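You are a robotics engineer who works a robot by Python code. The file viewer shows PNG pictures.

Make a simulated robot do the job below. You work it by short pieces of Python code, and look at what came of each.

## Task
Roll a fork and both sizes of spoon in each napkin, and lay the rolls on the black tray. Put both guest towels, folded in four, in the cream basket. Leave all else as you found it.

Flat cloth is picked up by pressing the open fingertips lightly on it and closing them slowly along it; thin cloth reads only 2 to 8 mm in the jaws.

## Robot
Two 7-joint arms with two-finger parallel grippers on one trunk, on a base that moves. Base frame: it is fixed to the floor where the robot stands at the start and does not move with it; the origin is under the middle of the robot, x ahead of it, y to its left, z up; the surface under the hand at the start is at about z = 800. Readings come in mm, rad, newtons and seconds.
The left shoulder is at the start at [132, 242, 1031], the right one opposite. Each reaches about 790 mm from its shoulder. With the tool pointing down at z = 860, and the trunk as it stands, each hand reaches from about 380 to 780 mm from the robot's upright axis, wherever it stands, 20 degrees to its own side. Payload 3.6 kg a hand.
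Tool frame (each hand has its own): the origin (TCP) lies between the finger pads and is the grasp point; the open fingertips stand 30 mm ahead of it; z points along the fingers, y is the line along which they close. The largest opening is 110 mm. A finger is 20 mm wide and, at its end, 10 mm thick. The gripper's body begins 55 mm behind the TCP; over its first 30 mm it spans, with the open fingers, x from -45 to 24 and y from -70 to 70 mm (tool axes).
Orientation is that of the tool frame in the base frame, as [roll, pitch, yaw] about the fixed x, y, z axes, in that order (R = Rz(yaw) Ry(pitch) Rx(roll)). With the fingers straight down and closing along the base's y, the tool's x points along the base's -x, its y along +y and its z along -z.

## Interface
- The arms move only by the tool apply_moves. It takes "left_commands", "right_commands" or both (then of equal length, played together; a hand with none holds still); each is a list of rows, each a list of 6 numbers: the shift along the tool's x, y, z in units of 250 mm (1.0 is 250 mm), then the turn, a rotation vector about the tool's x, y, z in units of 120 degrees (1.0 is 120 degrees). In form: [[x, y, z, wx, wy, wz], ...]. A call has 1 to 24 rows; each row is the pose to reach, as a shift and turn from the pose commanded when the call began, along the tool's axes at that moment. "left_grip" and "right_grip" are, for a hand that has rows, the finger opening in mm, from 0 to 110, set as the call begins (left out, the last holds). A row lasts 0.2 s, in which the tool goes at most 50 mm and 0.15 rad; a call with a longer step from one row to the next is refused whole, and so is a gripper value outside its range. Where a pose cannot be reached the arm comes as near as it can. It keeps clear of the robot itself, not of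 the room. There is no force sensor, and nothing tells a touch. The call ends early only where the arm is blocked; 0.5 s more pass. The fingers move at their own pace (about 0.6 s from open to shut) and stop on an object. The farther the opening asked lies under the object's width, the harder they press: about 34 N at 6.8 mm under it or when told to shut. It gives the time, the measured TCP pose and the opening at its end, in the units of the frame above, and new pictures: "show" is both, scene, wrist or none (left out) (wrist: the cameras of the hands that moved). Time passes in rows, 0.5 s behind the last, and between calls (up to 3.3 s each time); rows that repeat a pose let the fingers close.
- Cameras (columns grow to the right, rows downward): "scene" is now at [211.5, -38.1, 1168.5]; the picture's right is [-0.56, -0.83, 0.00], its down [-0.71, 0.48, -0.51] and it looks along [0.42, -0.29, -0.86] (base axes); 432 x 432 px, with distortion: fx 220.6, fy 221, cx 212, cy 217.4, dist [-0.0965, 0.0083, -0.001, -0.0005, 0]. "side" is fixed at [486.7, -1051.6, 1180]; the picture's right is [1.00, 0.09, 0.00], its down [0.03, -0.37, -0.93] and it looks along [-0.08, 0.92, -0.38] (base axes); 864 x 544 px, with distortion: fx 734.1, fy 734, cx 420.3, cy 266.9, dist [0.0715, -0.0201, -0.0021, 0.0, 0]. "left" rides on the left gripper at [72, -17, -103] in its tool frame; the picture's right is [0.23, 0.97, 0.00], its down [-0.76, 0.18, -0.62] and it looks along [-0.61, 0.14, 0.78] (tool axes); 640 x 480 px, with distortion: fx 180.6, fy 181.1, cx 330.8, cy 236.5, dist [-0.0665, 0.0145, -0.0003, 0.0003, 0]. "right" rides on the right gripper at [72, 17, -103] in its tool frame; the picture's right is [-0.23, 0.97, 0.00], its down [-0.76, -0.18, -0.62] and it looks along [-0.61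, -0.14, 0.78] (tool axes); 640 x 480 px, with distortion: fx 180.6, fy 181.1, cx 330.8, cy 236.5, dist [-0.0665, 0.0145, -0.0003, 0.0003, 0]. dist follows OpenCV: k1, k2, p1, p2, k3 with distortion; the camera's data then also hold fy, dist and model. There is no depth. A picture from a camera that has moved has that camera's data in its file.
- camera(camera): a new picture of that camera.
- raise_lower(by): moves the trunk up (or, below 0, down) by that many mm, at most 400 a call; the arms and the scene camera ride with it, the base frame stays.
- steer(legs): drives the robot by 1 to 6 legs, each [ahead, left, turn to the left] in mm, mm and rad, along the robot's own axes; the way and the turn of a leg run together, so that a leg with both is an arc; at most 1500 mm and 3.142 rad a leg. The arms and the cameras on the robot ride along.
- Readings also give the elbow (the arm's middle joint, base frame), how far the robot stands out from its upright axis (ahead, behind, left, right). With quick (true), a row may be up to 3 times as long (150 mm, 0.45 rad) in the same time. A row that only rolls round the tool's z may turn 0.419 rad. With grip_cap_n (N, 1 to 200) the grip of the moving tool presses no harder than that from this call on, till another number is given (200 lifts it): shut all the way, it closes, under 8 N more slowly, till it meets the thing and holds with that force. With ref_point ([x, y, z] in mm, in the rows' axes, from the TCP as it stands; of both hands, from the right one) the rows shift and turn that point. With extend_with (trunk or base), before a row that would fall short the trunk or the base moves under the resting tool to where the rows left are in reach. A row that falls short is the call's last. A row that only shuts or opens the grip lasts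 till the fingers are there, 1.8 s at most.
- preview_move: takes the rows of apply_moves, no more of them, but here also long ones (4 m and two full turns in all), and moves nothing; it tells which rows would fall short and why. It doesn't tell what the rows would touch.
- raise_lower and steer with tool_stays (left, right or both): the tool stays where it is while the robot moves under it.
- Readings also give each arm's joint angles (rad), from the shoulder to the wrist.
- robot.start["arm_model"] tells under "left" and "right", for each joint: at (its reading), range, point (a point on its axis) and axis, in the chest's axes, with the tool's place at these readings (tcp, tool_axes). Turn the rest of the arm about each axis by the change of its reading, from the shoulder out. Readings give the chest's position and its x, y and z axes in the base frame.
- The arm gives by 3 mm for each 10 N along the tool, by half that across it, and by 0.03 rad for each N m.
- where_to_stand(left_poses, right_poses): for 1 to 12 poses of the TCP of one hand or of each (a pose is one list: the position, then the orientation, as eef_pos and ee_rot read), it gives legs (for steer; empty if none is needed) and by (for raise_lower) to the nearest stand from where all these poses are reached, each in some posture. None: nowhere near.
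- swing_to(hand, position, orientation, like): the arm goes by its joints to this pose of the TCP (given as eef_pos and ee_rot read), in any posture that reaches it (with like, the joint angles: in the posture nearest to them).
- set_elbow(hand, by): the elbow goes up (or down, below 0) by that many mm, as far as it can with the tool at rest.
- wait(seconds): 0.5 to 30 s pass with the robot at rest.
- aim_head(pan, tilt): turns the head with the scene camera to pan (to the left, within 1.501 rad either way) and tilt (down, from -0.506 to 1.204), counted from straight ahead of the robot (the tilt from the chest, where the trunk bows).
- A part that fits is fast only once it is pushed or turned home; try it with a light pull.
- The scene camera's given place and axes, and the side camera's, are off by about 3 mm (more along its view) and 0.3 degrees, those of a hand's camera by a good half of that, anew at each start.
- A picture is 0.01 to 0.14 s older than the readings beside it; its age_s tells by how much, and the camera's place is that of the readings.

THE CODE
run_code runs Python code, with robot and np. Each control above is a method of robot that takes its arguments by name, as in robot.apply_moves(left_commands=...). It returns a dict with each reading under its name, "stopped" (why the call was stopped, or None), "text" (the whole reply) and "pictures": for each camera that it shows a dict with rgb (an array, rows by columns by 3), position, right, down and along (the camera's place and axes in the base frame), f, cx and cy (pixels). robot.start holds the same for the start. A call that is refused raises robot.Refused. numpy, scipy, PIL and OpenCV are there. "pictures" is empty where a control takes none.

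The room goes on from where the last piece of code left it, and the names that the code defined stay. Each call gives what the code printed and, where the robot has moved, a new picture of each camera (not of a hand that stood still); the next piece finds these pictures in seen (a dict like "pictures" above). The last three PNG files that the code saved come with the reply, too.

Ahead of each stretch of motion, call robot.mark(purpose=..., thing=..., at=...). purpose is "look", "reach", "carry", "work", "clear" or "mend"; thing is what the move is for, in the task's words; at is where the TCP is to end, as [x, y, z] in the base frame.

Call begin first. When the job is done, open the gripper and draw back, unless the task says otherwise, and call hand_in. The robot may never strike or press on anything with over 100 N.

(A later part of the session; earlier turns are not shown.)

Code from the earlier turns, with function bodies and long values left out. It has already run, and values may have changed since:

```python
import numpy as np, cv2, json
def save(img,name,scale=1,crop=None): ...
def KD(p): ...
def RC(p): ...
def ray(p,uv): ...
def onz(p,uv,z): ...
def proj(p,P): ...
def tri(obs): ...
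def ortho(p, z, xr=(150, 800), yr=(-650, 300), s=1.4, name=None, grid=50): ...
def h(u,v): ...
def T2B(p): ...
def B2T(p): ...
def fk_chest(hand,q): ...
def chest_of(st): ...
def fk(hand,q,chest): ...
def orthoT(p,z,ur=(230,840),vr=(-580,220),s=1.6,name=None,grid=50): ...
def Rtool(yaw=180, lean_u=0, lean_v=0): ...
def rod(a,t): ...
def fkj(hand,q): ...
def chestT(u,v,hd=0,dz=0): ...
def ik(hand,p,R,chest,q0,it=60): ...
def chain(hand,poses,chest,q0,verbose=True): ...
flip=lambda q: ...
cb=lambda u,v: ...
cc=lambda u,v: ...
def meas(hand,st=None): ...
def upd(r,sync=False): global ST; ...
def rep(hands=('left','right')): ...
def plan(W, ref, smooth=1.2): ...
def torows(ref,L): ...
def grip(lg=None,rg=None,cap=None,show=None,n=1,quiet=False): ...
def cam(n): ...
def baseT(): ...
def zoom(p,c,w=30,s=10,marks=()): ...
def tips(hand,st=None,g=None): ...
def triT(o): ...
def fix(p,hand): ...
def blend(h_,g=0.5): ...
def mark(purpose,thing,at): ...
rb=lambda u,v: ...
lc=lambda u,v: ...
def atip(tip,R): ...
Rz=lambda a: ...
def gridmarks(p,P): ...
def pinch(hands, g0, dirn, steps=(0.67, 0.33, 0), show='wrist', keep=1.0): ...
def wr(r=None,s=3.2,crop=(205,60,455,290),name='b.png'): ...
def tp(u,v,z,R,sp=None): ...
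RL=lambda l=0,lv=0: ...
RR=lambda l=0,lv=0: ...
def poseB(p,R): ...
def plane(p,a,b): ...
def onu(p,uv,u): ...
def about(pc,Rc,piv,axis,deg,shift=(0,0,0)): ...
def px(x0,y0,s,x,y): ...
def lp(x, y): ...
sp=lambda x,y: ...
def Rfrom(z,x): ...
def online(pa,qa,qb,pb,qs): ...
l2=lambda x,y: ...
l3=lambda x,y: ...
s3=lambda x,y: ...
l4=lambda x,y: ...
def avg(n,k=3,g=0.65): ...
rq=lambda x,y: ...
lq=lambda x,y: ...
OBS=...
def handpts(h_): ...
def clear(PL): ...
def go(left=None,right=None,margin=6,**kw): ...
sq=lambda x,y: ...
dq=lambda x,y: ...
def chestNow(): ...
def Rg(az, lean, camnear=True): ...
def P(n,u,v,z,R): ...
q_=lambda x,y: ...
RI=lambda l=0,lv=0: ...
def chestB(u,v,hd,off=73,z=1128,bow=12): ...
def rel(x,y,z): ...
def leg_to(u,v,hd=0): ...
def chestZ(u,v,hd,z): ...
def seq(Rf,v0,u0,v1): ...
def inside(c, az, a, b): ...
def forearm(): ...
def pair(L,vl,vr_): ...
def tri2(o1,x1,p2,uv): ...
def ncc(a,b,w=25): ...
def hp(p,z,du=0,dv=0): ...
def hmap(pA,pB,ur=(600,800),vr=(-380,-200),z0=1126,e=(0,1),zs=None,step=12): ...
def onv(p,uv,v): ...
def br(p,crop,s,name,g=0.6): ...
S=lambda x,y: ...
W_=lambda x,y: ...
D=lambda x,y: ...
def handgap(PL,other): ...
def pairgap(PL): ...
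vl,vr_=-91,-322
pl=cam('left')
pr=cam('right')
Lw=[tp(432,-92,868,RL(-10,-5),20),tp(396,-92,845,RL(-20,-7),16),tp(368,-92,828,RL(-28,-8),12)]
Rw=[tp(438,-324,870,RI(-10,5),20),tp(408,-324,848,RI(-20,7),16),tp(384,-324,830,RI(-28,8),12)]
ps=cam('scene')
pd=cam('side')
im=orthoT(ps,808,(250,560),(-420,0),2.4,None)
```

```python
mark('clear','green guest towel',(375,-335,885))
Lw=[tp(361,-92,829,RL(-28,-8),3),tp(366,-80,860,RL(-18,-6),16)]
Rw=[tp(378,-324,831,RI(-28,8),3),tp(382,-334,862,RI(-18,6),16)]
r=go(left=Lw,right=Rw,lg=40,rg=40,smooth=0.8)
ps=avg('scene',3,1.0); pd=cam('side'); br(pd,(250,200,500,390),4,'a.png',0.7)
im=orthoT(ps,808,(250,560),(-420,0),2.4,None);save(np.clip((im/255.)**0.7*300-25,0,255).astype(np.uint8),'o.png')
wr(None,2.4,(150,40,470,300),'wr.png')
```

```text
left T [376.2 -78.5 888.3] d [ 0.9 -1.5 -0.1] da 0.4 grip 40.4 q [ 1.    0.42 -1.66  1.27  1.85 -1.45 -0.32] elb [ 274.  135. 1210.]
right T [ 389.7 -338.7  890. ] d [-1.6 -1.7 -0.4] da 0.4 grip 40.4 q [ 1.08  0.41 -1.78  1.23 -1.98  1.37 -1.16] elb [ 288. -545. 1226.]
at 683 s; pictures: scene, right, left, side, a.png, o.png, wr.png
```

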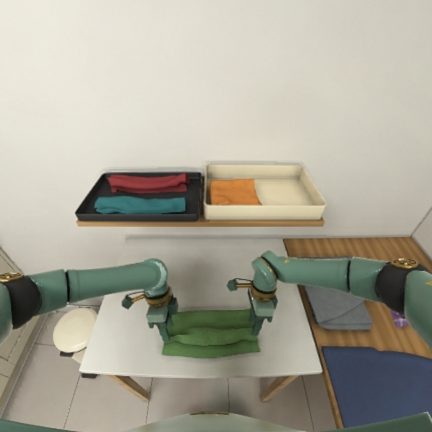

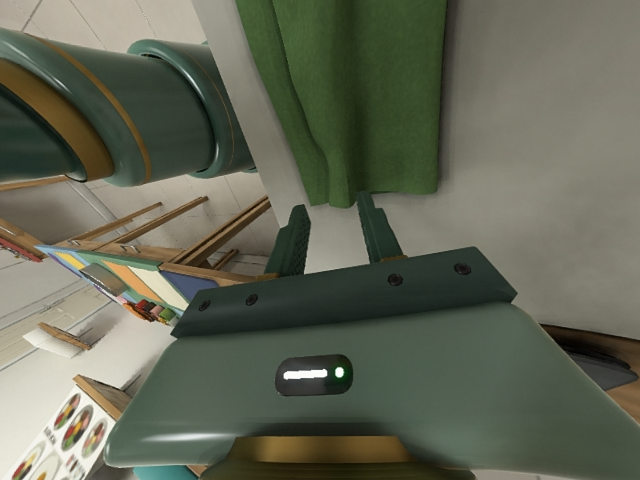

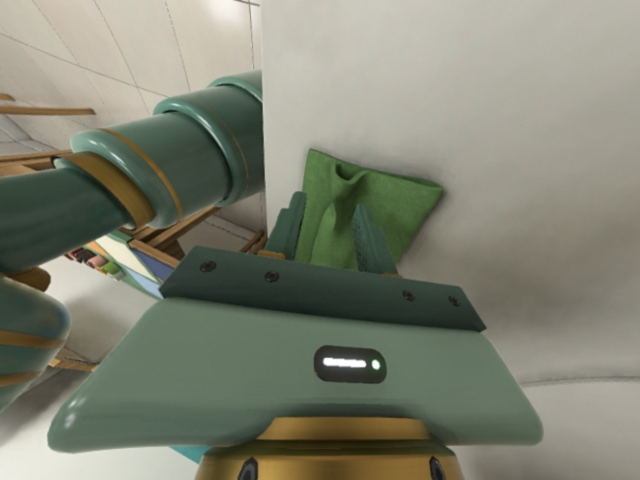

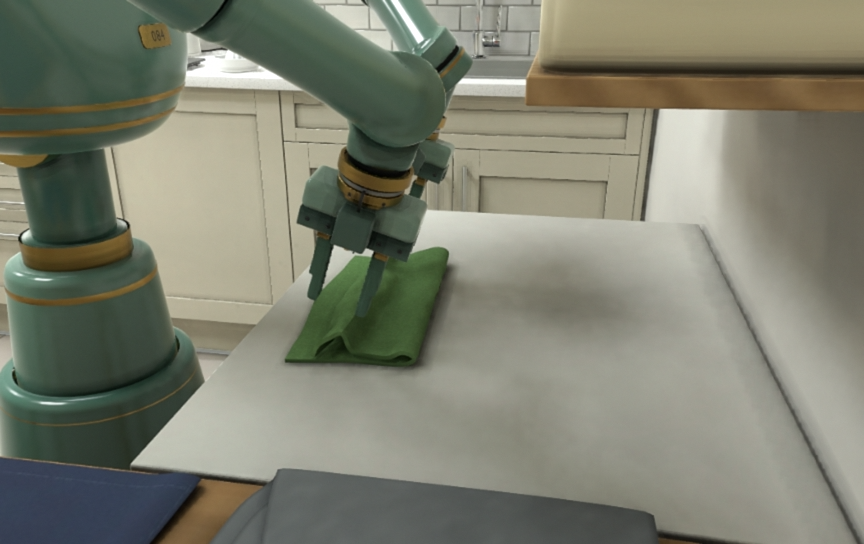

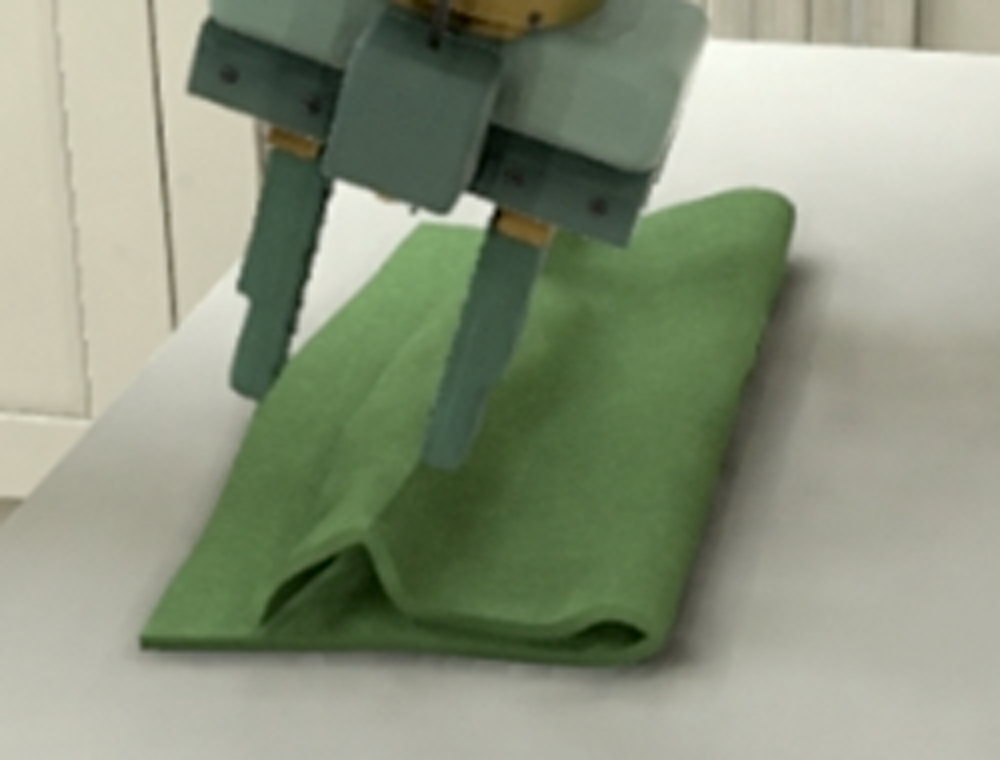

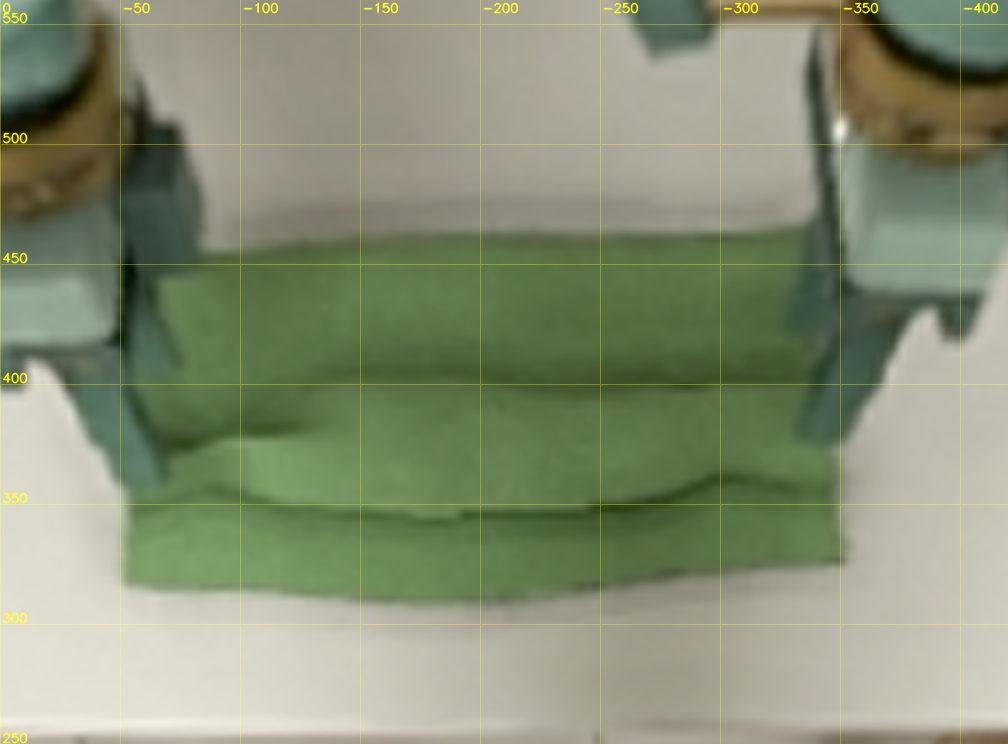

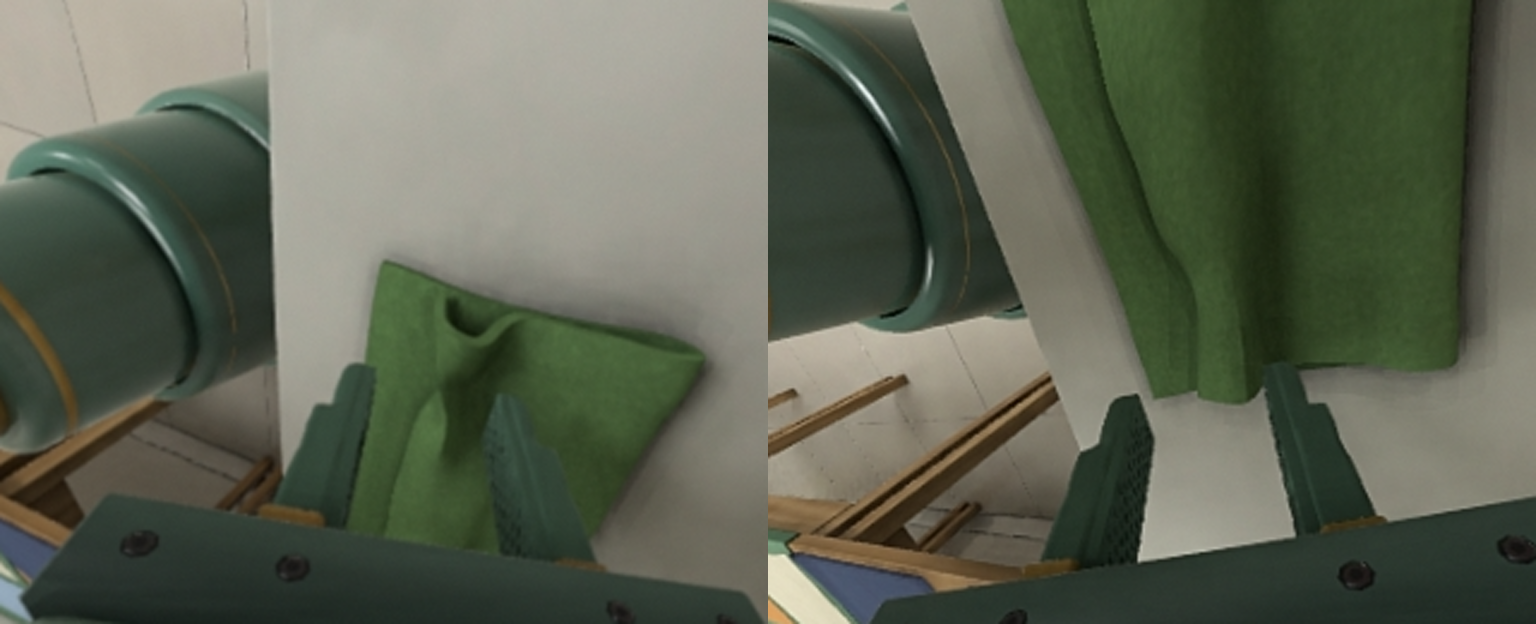

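```python
R0=Rtool(1.5,1,0)
Lw=[tp(368,-30,882,RL(-8,-2),22),tp(372,25,900,RL(0,0),22),tp(372,28,902,RL(0,0),22)]
Rw=[tp(392,-290,872,Rtool(55,-10,3),30),tp(401,-211,842,Rtool(4,0,0),30),tp(401,-210,822,R0,12)]
mark('reach','green guest towel',(401,-210,833))
r=go(left=Lw,right=Rw,rg=64)
pr=avg('right',2,1.0)
im=orthoT(pr,810,(330,500),(-390,-30),2.8,None,grid=10);save(np.clip((im/255.)**0.7*300-25,0,255).astype(np.uint8),'o.png')
print(np.array([B2T(x) for x in tips('right')]).mean(0).round(1))
```

```text
left T [371.1  27.6 932.4] d [-0.9 -0.4  0.4] da 0.4 grip 40.4 q [ 1.08  0.82 -1.73  1.77  1.45 -1.34 -0.11] elb [ 230.  243. 1257.]
right T [ 400.1 -211.1  853. ] d [-0.3 -1.1  1. ] da 0.2 grip 64.5 q [ 0.92  0.06 -1.68  1.05 -2.53  1.34  0.77] elb [ 274. -436. 1177.]
[ 400.7 -211.   823. ]
at 687 s; pictures: scene, right, left, side, o.png
```

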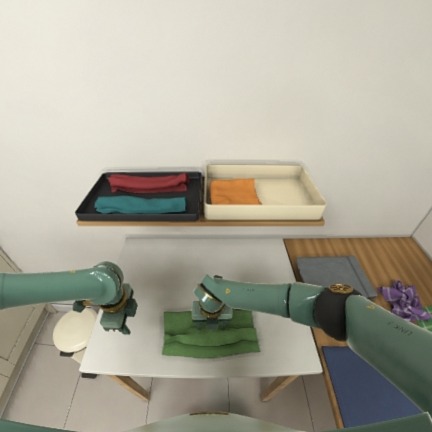

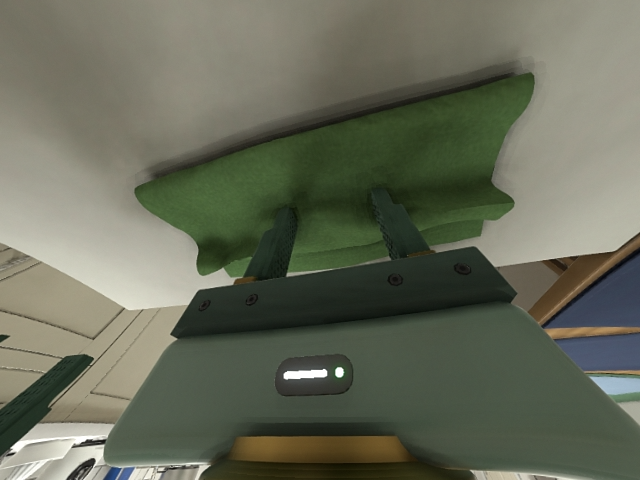

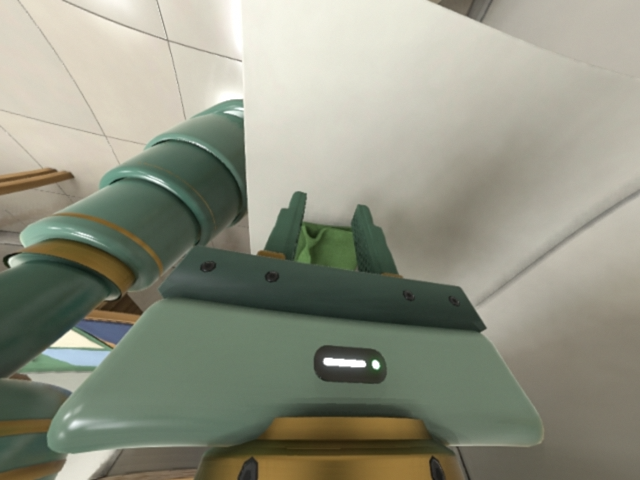

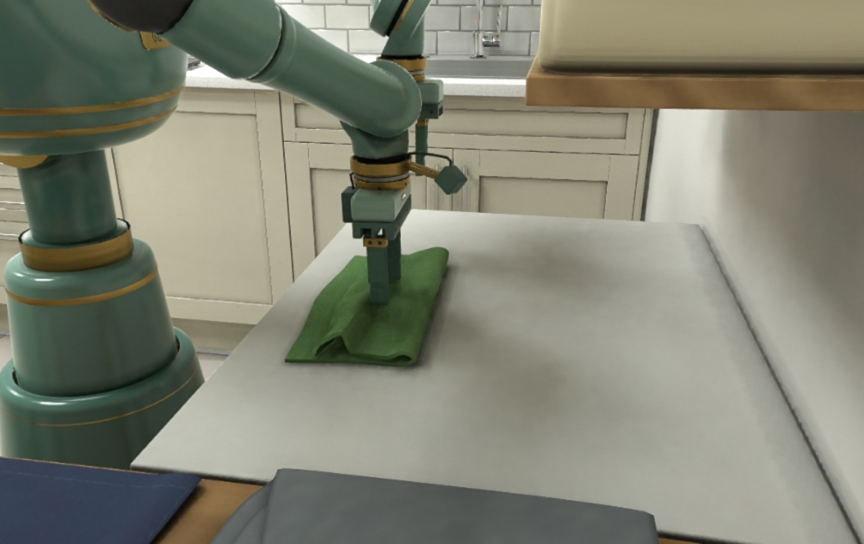

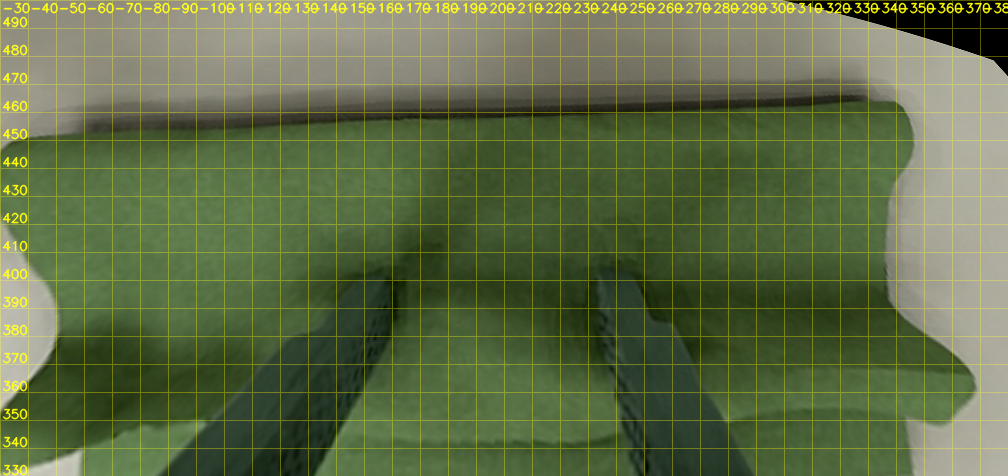

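```python
R0=Rtool(2.5,1,0)
r=go(right=[tp(401,-205.5,803,R0,8)],smooth=0.8)
print(np.array([B2T(x) for x in tips('right')]).mean(0).round(1))
r=pinch(['right'],64,(0,0,0),steps=(0.75,0.5,0.25,0),show=None)
pr=cam('right');pd=cam('side'); br(pd,(250,200,500,390),4,'a.png',0.7)
br(pr,(100,20,560,320),2.3,'b.png',0.7)
ps=avg('scene',3,1.0);br(ps,(150,290,275,370),8,'c.png',0.8)
```

```text
right T [ 401.2 -206.4  835.5] d [ 0.7 -0.9  2.5] da 0.2 grip 64.5 q [ 0.88  0.   -1.67  0.94 -2.52  1.29  0.72] elb [ 268. -420. 1172.]
[ 401.6 -206.4  805.5]
right T [ 401.7 -204.   836.5] d [1.2 1.5 3.5] da 0.5 grip 11.6 q [ 0.88  0.   -1.67  0.94 -2.51  1.28  0.71] elb [ 265. -418. 1171.]
at 692 s; pictures: scene, right, side, a.png, b.png, c.png
```

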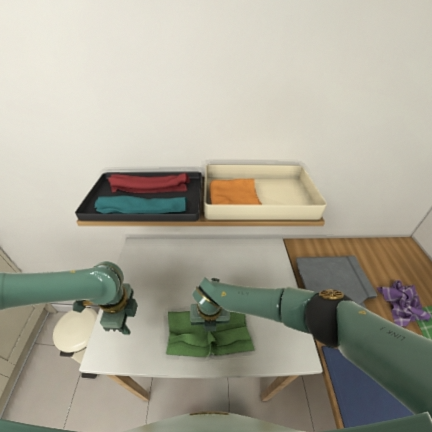

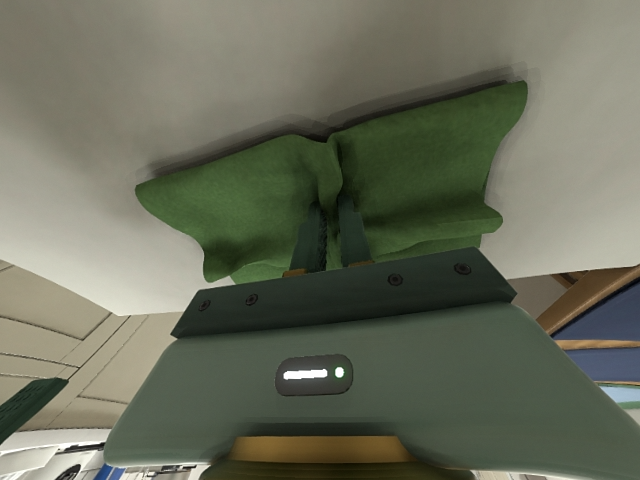

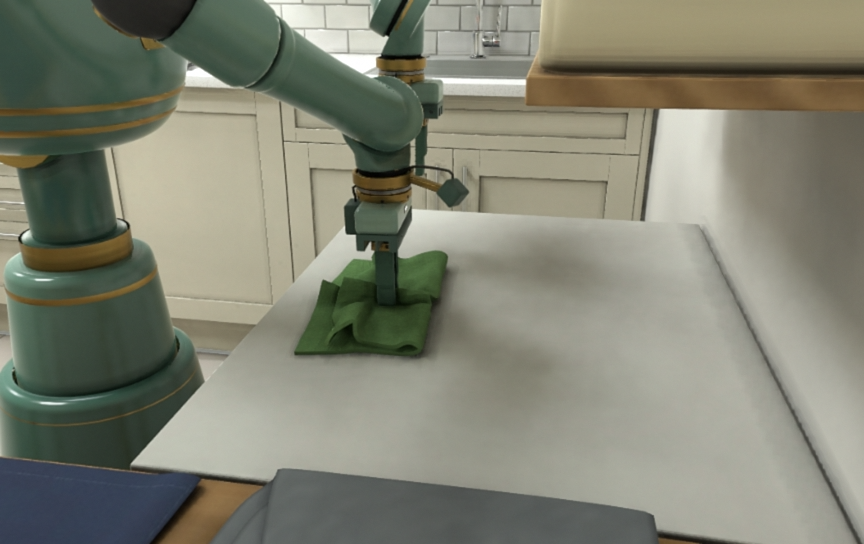

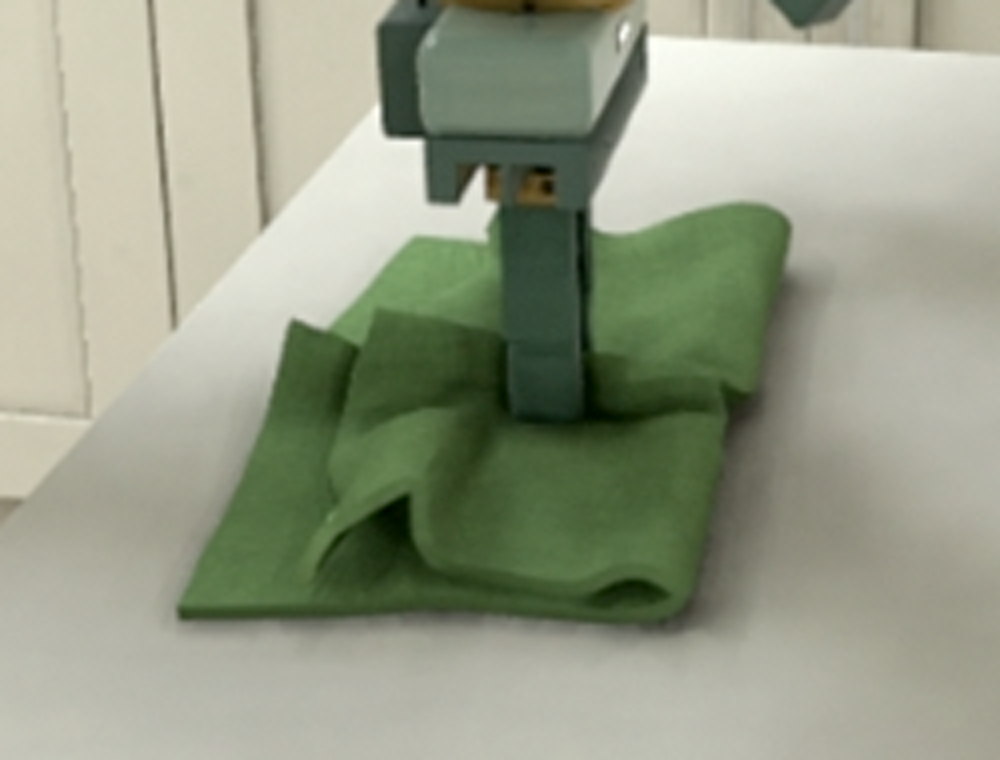

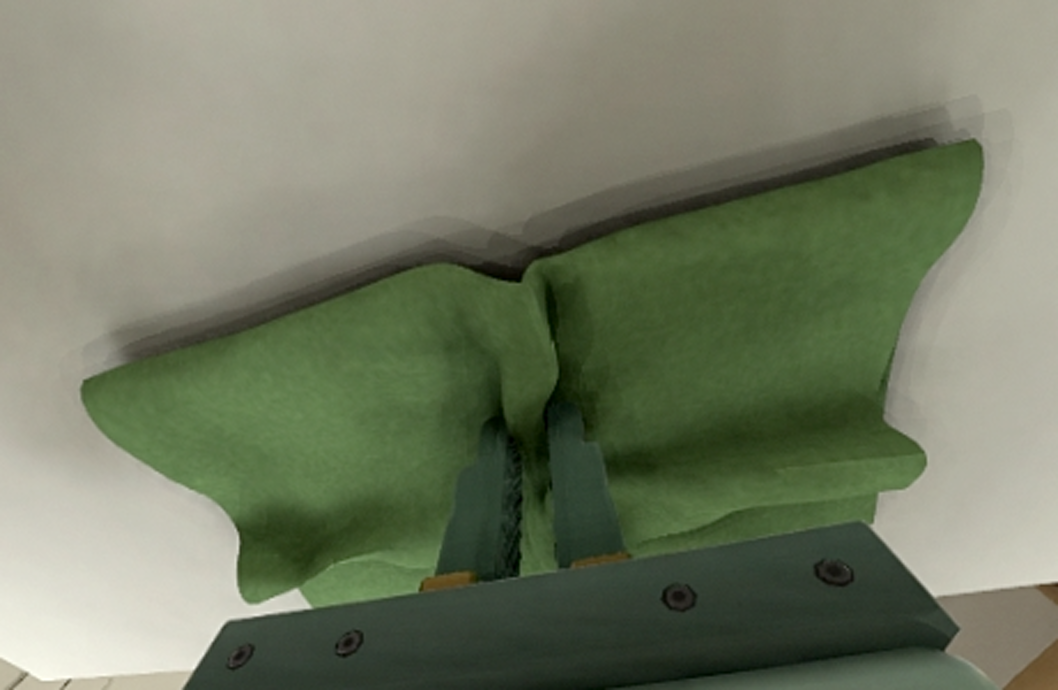

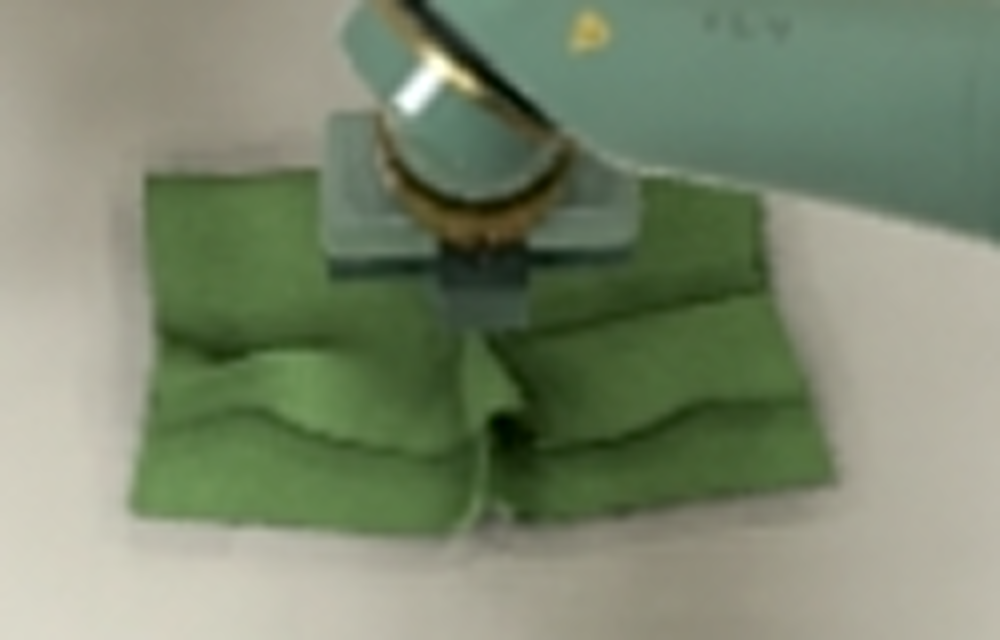

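```python
mark('work','green guest towel',(400,-225,1015))
r=go(right=[tp(401,-205,830,R0,10),tp(401,-206,935,R0,20),tp(398,-222,985,Rtool(0,0,0),24)])
ps=cam('scene'); br(ps,(140,240,300,380),6,'scene.png',0.8)
pr=cam('right');pd=cam('side'); br(pd,(270,110,490,320),4.6,'a.png',0.7)
br(pr,(200,60,460,290),3.6,'b.png',0.7)
```

```text
right T [ 399.  -222.7 1013.7] d [ 1.  -0.7 -1.3] da 0.4 grip 10.8 q [ 1.22  0.25 -1.65  1.59 -2.46  1.69  0.88] elb [ 320. -495. 1263.]
at 696 s; pictures: scene, right, side, scene.png, a.png, b.png
```

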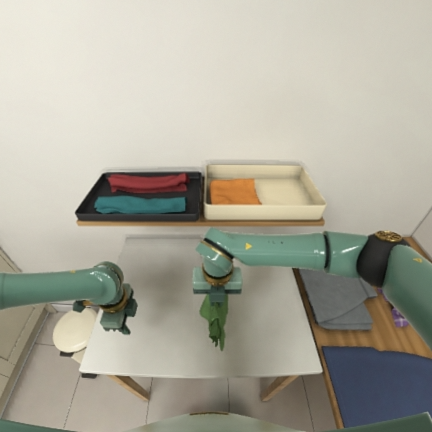

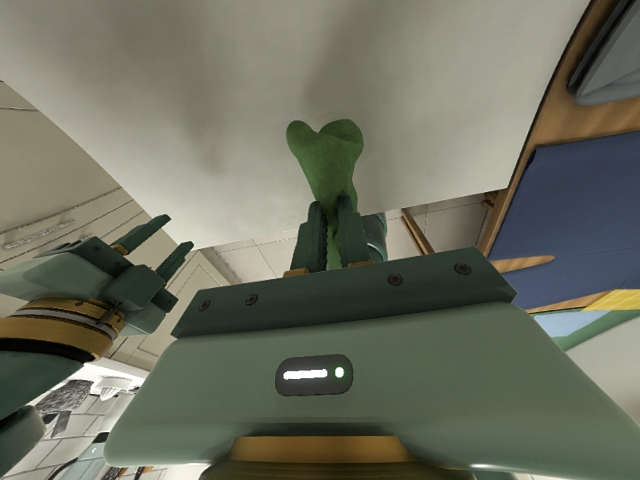

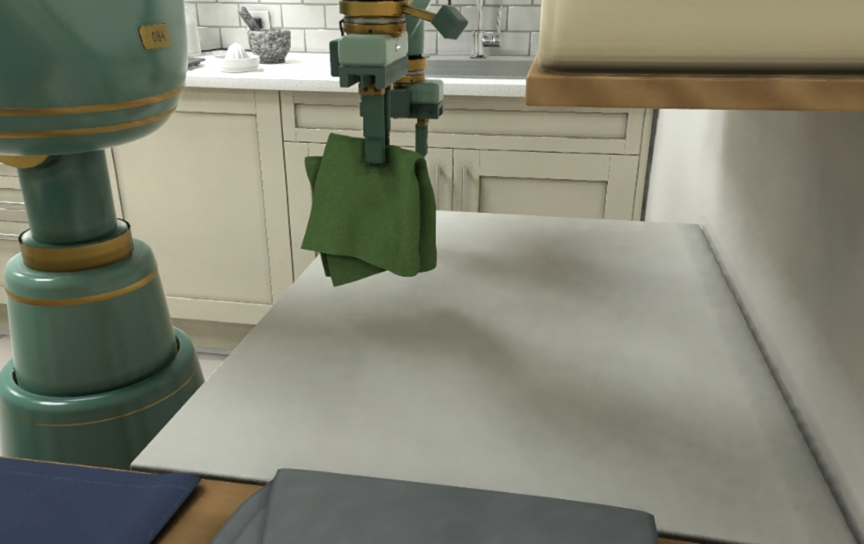

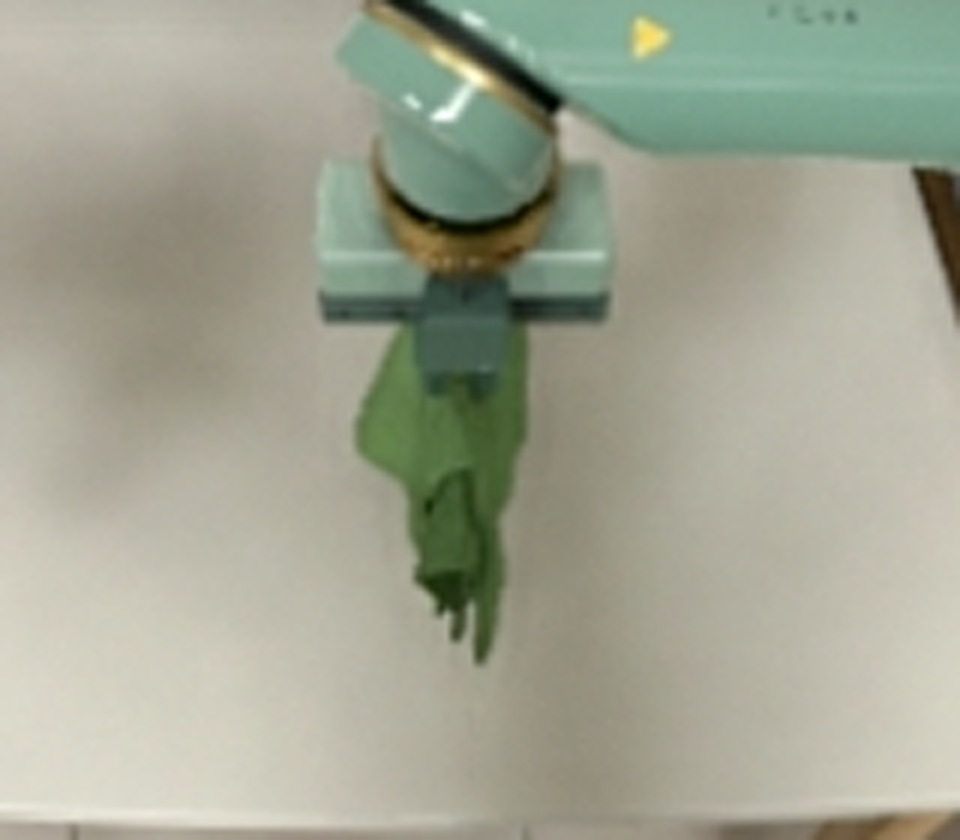

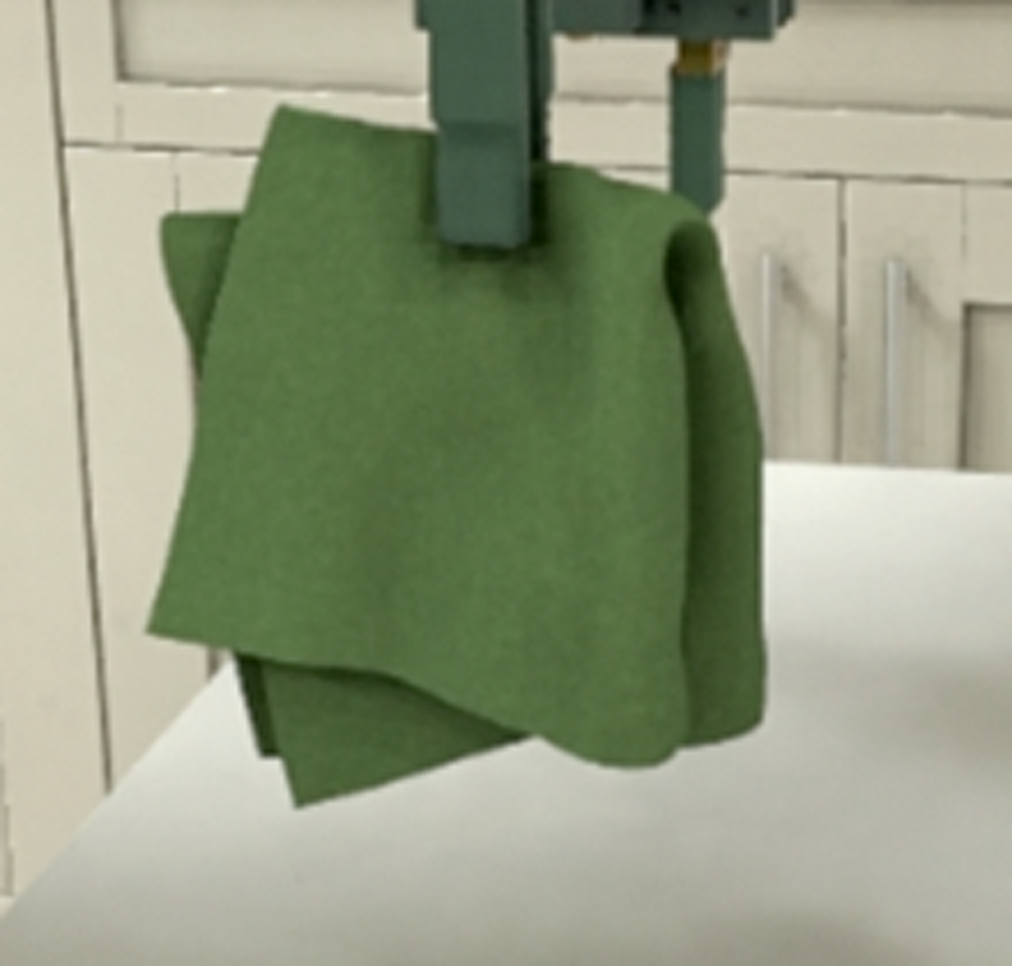

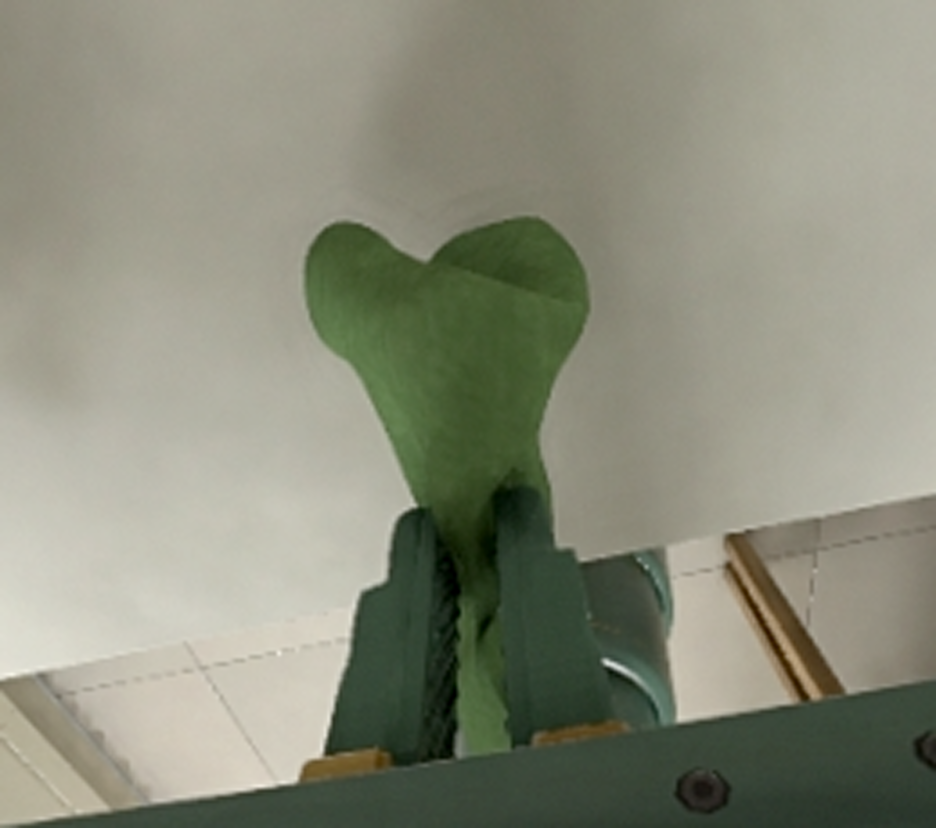

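```python
mark('carry','green guest towel',(690,-375,1172))
r=go(right=[tp(412,-250,1000,Rtool(0,19,0),20)],hold=2)
ps=cam('scene'); br(ps,(150,230,310,370),6,'scene.png',0.8)
pd=cam('side'); br(pd,(270,100,490,310),4.6,'a.png',0.7)
```

```text
right T [ 401.9 -249.7 1027. ] d [-0.3  0.3 -1.4] da 0.4 grip 10.7 q [ 1.33  0.35 -1.84  1.88 -2.75  1.6   1.23] elb [ 322. -529. 1292.]
at 698 s; pictures: scene, right, side, scene.png, a.png
```

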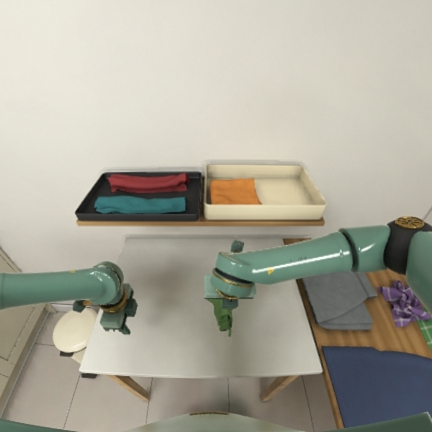

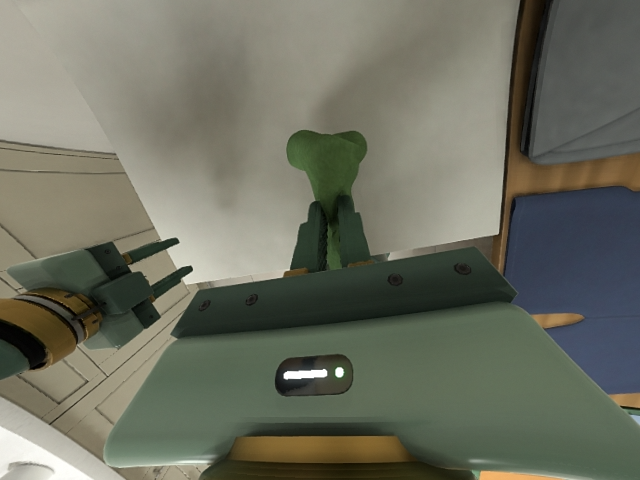

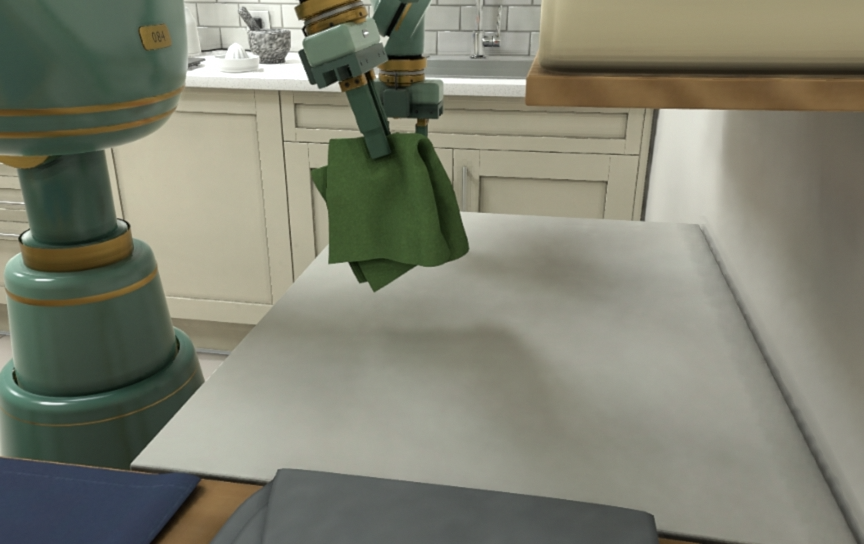

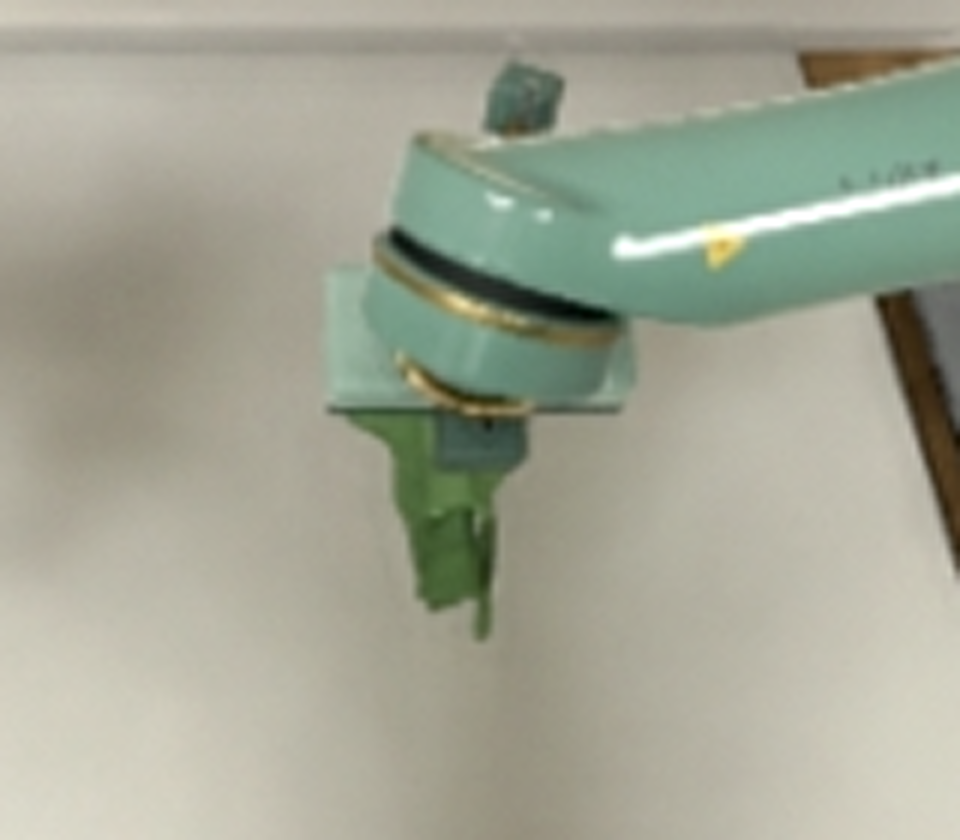

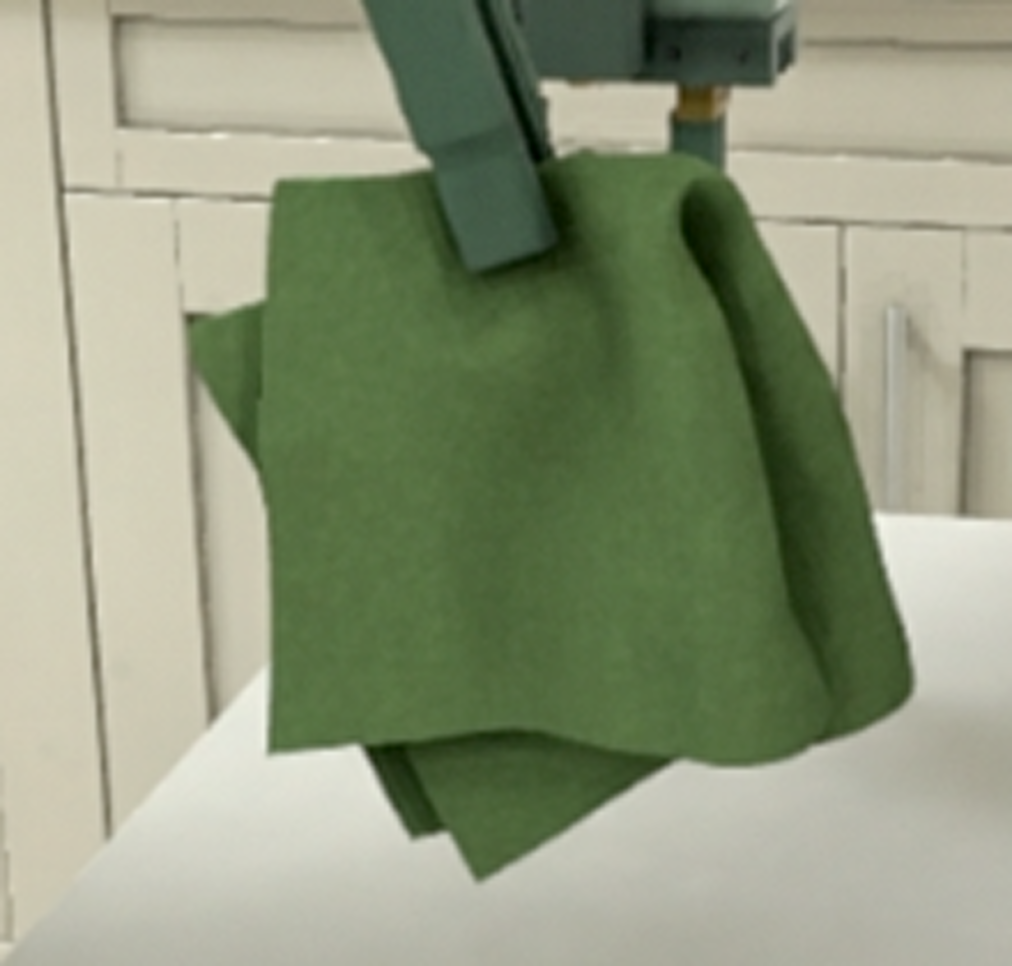

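```python
print(baseT(), tips('right'), tips('left'))
s=cam('scene'); save(s,'s.png',2)
d=cam('side'); save(d,'d.png',1)
r=cam('right'); save(r,'r.png',1)
```

```text
(np.float64(1.0082060297930393), np.float64(-210.32858464935643), np.float64(0.39230938723101494)) [[ 374.88502236 -284.55555741  995.40869936]
 [ 393.66920295 -286.53517683 1001.98408276]
 [ 375.9147921  -274.60886024  995.46151669]
 [ 394.69897268 -276.58847966 1002.03690008]
 [ 373.78316874 -295.19852339  995.35218483]
 [ 392.56734933 -297.1781428  1001.92756823]
 [ 372.75339901 -305.14522056  995.29936751]
 [ 391.53757959 -307.12483997 1001.87475091]] [[ 3.50684228e+02 -1.91528838e+01  9.02462344e+02]
 [ 3.52835972e+02  7.30938766e-01  9.02402345e+02]
 [ 3.40742289e+02 -1.80769608e+01  9.02478271e+02]
 [ 3.42894033e+02  1.80686172e+00  9.02418271e+02]
 [ 3.90849658e+02 -2.34996125e+01  9.02398002e+02]
 [ 3.93001402e+02 -3.61578997e+00  9.02338002e+02]
 [ 4.00791596e+02 -2.45755354e+01  9.02382075e+02]
 [ 4.02943340e+02 -4.69171292e+00  9.02322075e+02]]
at 698 s; pictures: s.png, d.png, r.png
```

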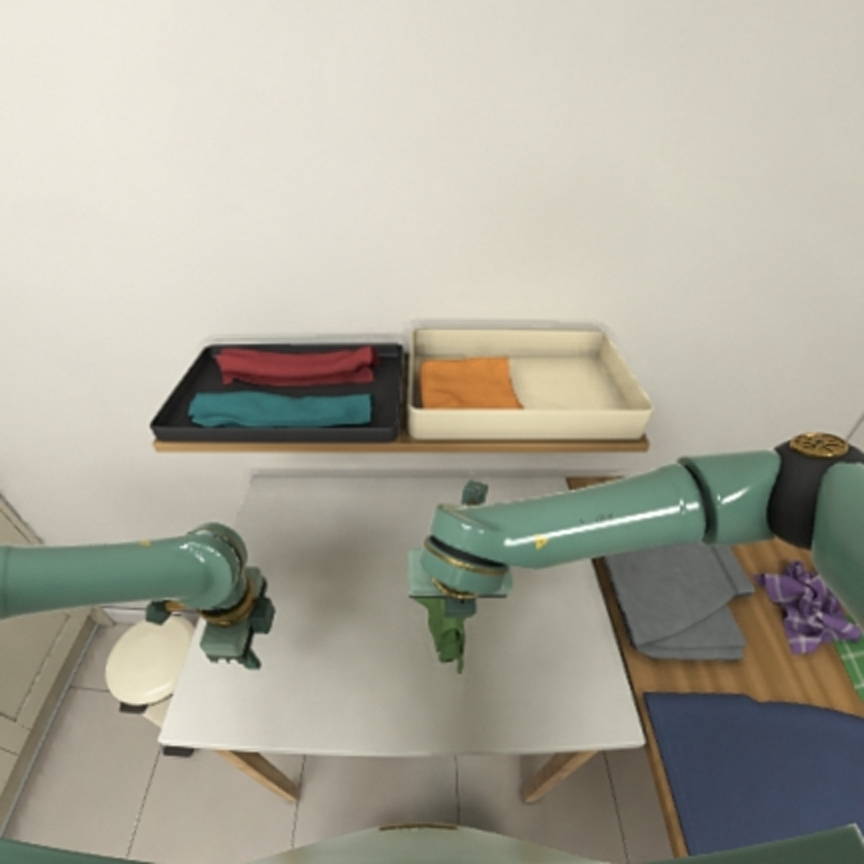

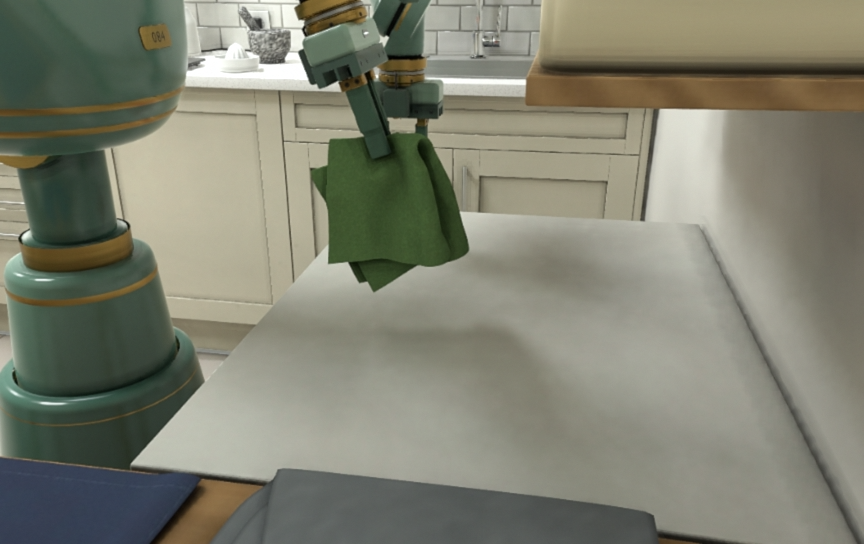

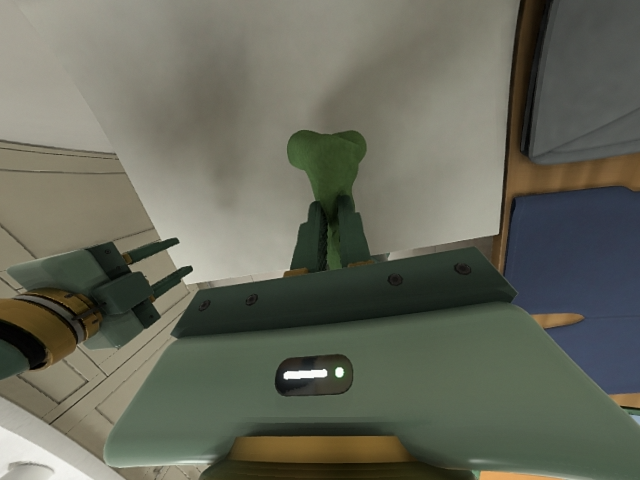

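```python
d=avg('side',4,1.0) if True else None
br(d,(280,90,500,310),4,'d.png',0.6)
print(OBS)
rep()
print(B2T(tips('right').mean(0)))
```

```text
{'shelf': ((570, -540, 1104), (830, 195, 1122)), 'wall': ((820, -2000, 0), (900, 2000, 2500)), 'table': ((265, -1200, 770), (820, 185, 800)), 'tray front': ((571, -176, 1122), (583, 180, 1150)), 'tray back': ((793, -176, 1122), (805, 180, 1150)), 'tray left': ((571, 168, 1122), (805, 180, 1150)), 'tray right': ((571, -176, 1122), (805, -164, 1150)), 'basket front': ((574, -536, 1122), (583, -186, 1178)), 'basket back': ((799, -536, 1122), (809, -186, 1178)), 'basket left': ((574, -197, 1122), (809, -183, 1178)), 'basket right': ((574, -537, 1122), (809, -522, 1178))}
left T [371.1  27.3 932.4] d [-0.9 -0.7  0.4] da 0.3 grip 40.4 q [ 1.08  0.82 -1.73  1.77  1.45 -1.34 -0.11] elb [ 230.  243. 1257.]
right T [ 401.9 -249.7 1027. ] d [-0.3  0.3 -1.4] da 0.4 grip 10.7 q [ 1.33  0.35 -1.84  1.88 -2.75  1.6   1.23] elb [ 322. -529. 1292.]
[ 411.81036579 -249.52260985  998.6681338 ]
at 698 s; pictures: d.png
```

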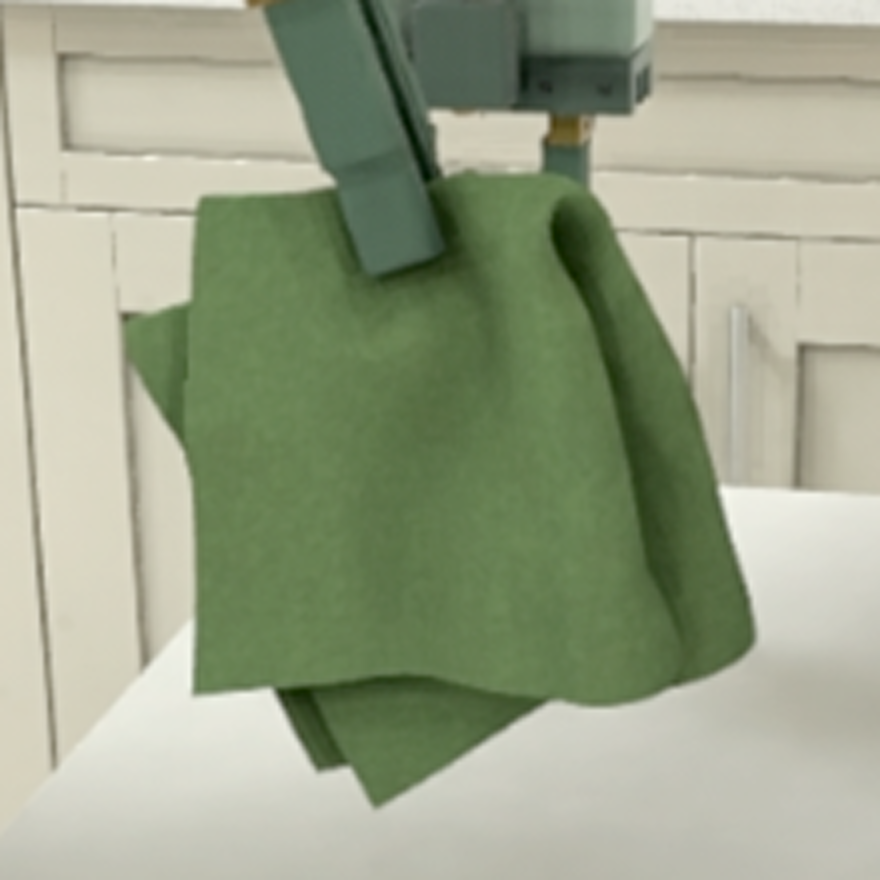

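```python
l=avg('left',4,1.0); save(l,'l.png',2)
print(proj(l,T2B([412,-250,930])))
s=avg('scene',4,1.0); br(s,(190,280,260,350),10,'s.png',0.6)
```

```text
[316.37052079 357.48212693]
at 698 s; pictures: l.png, s.png
```

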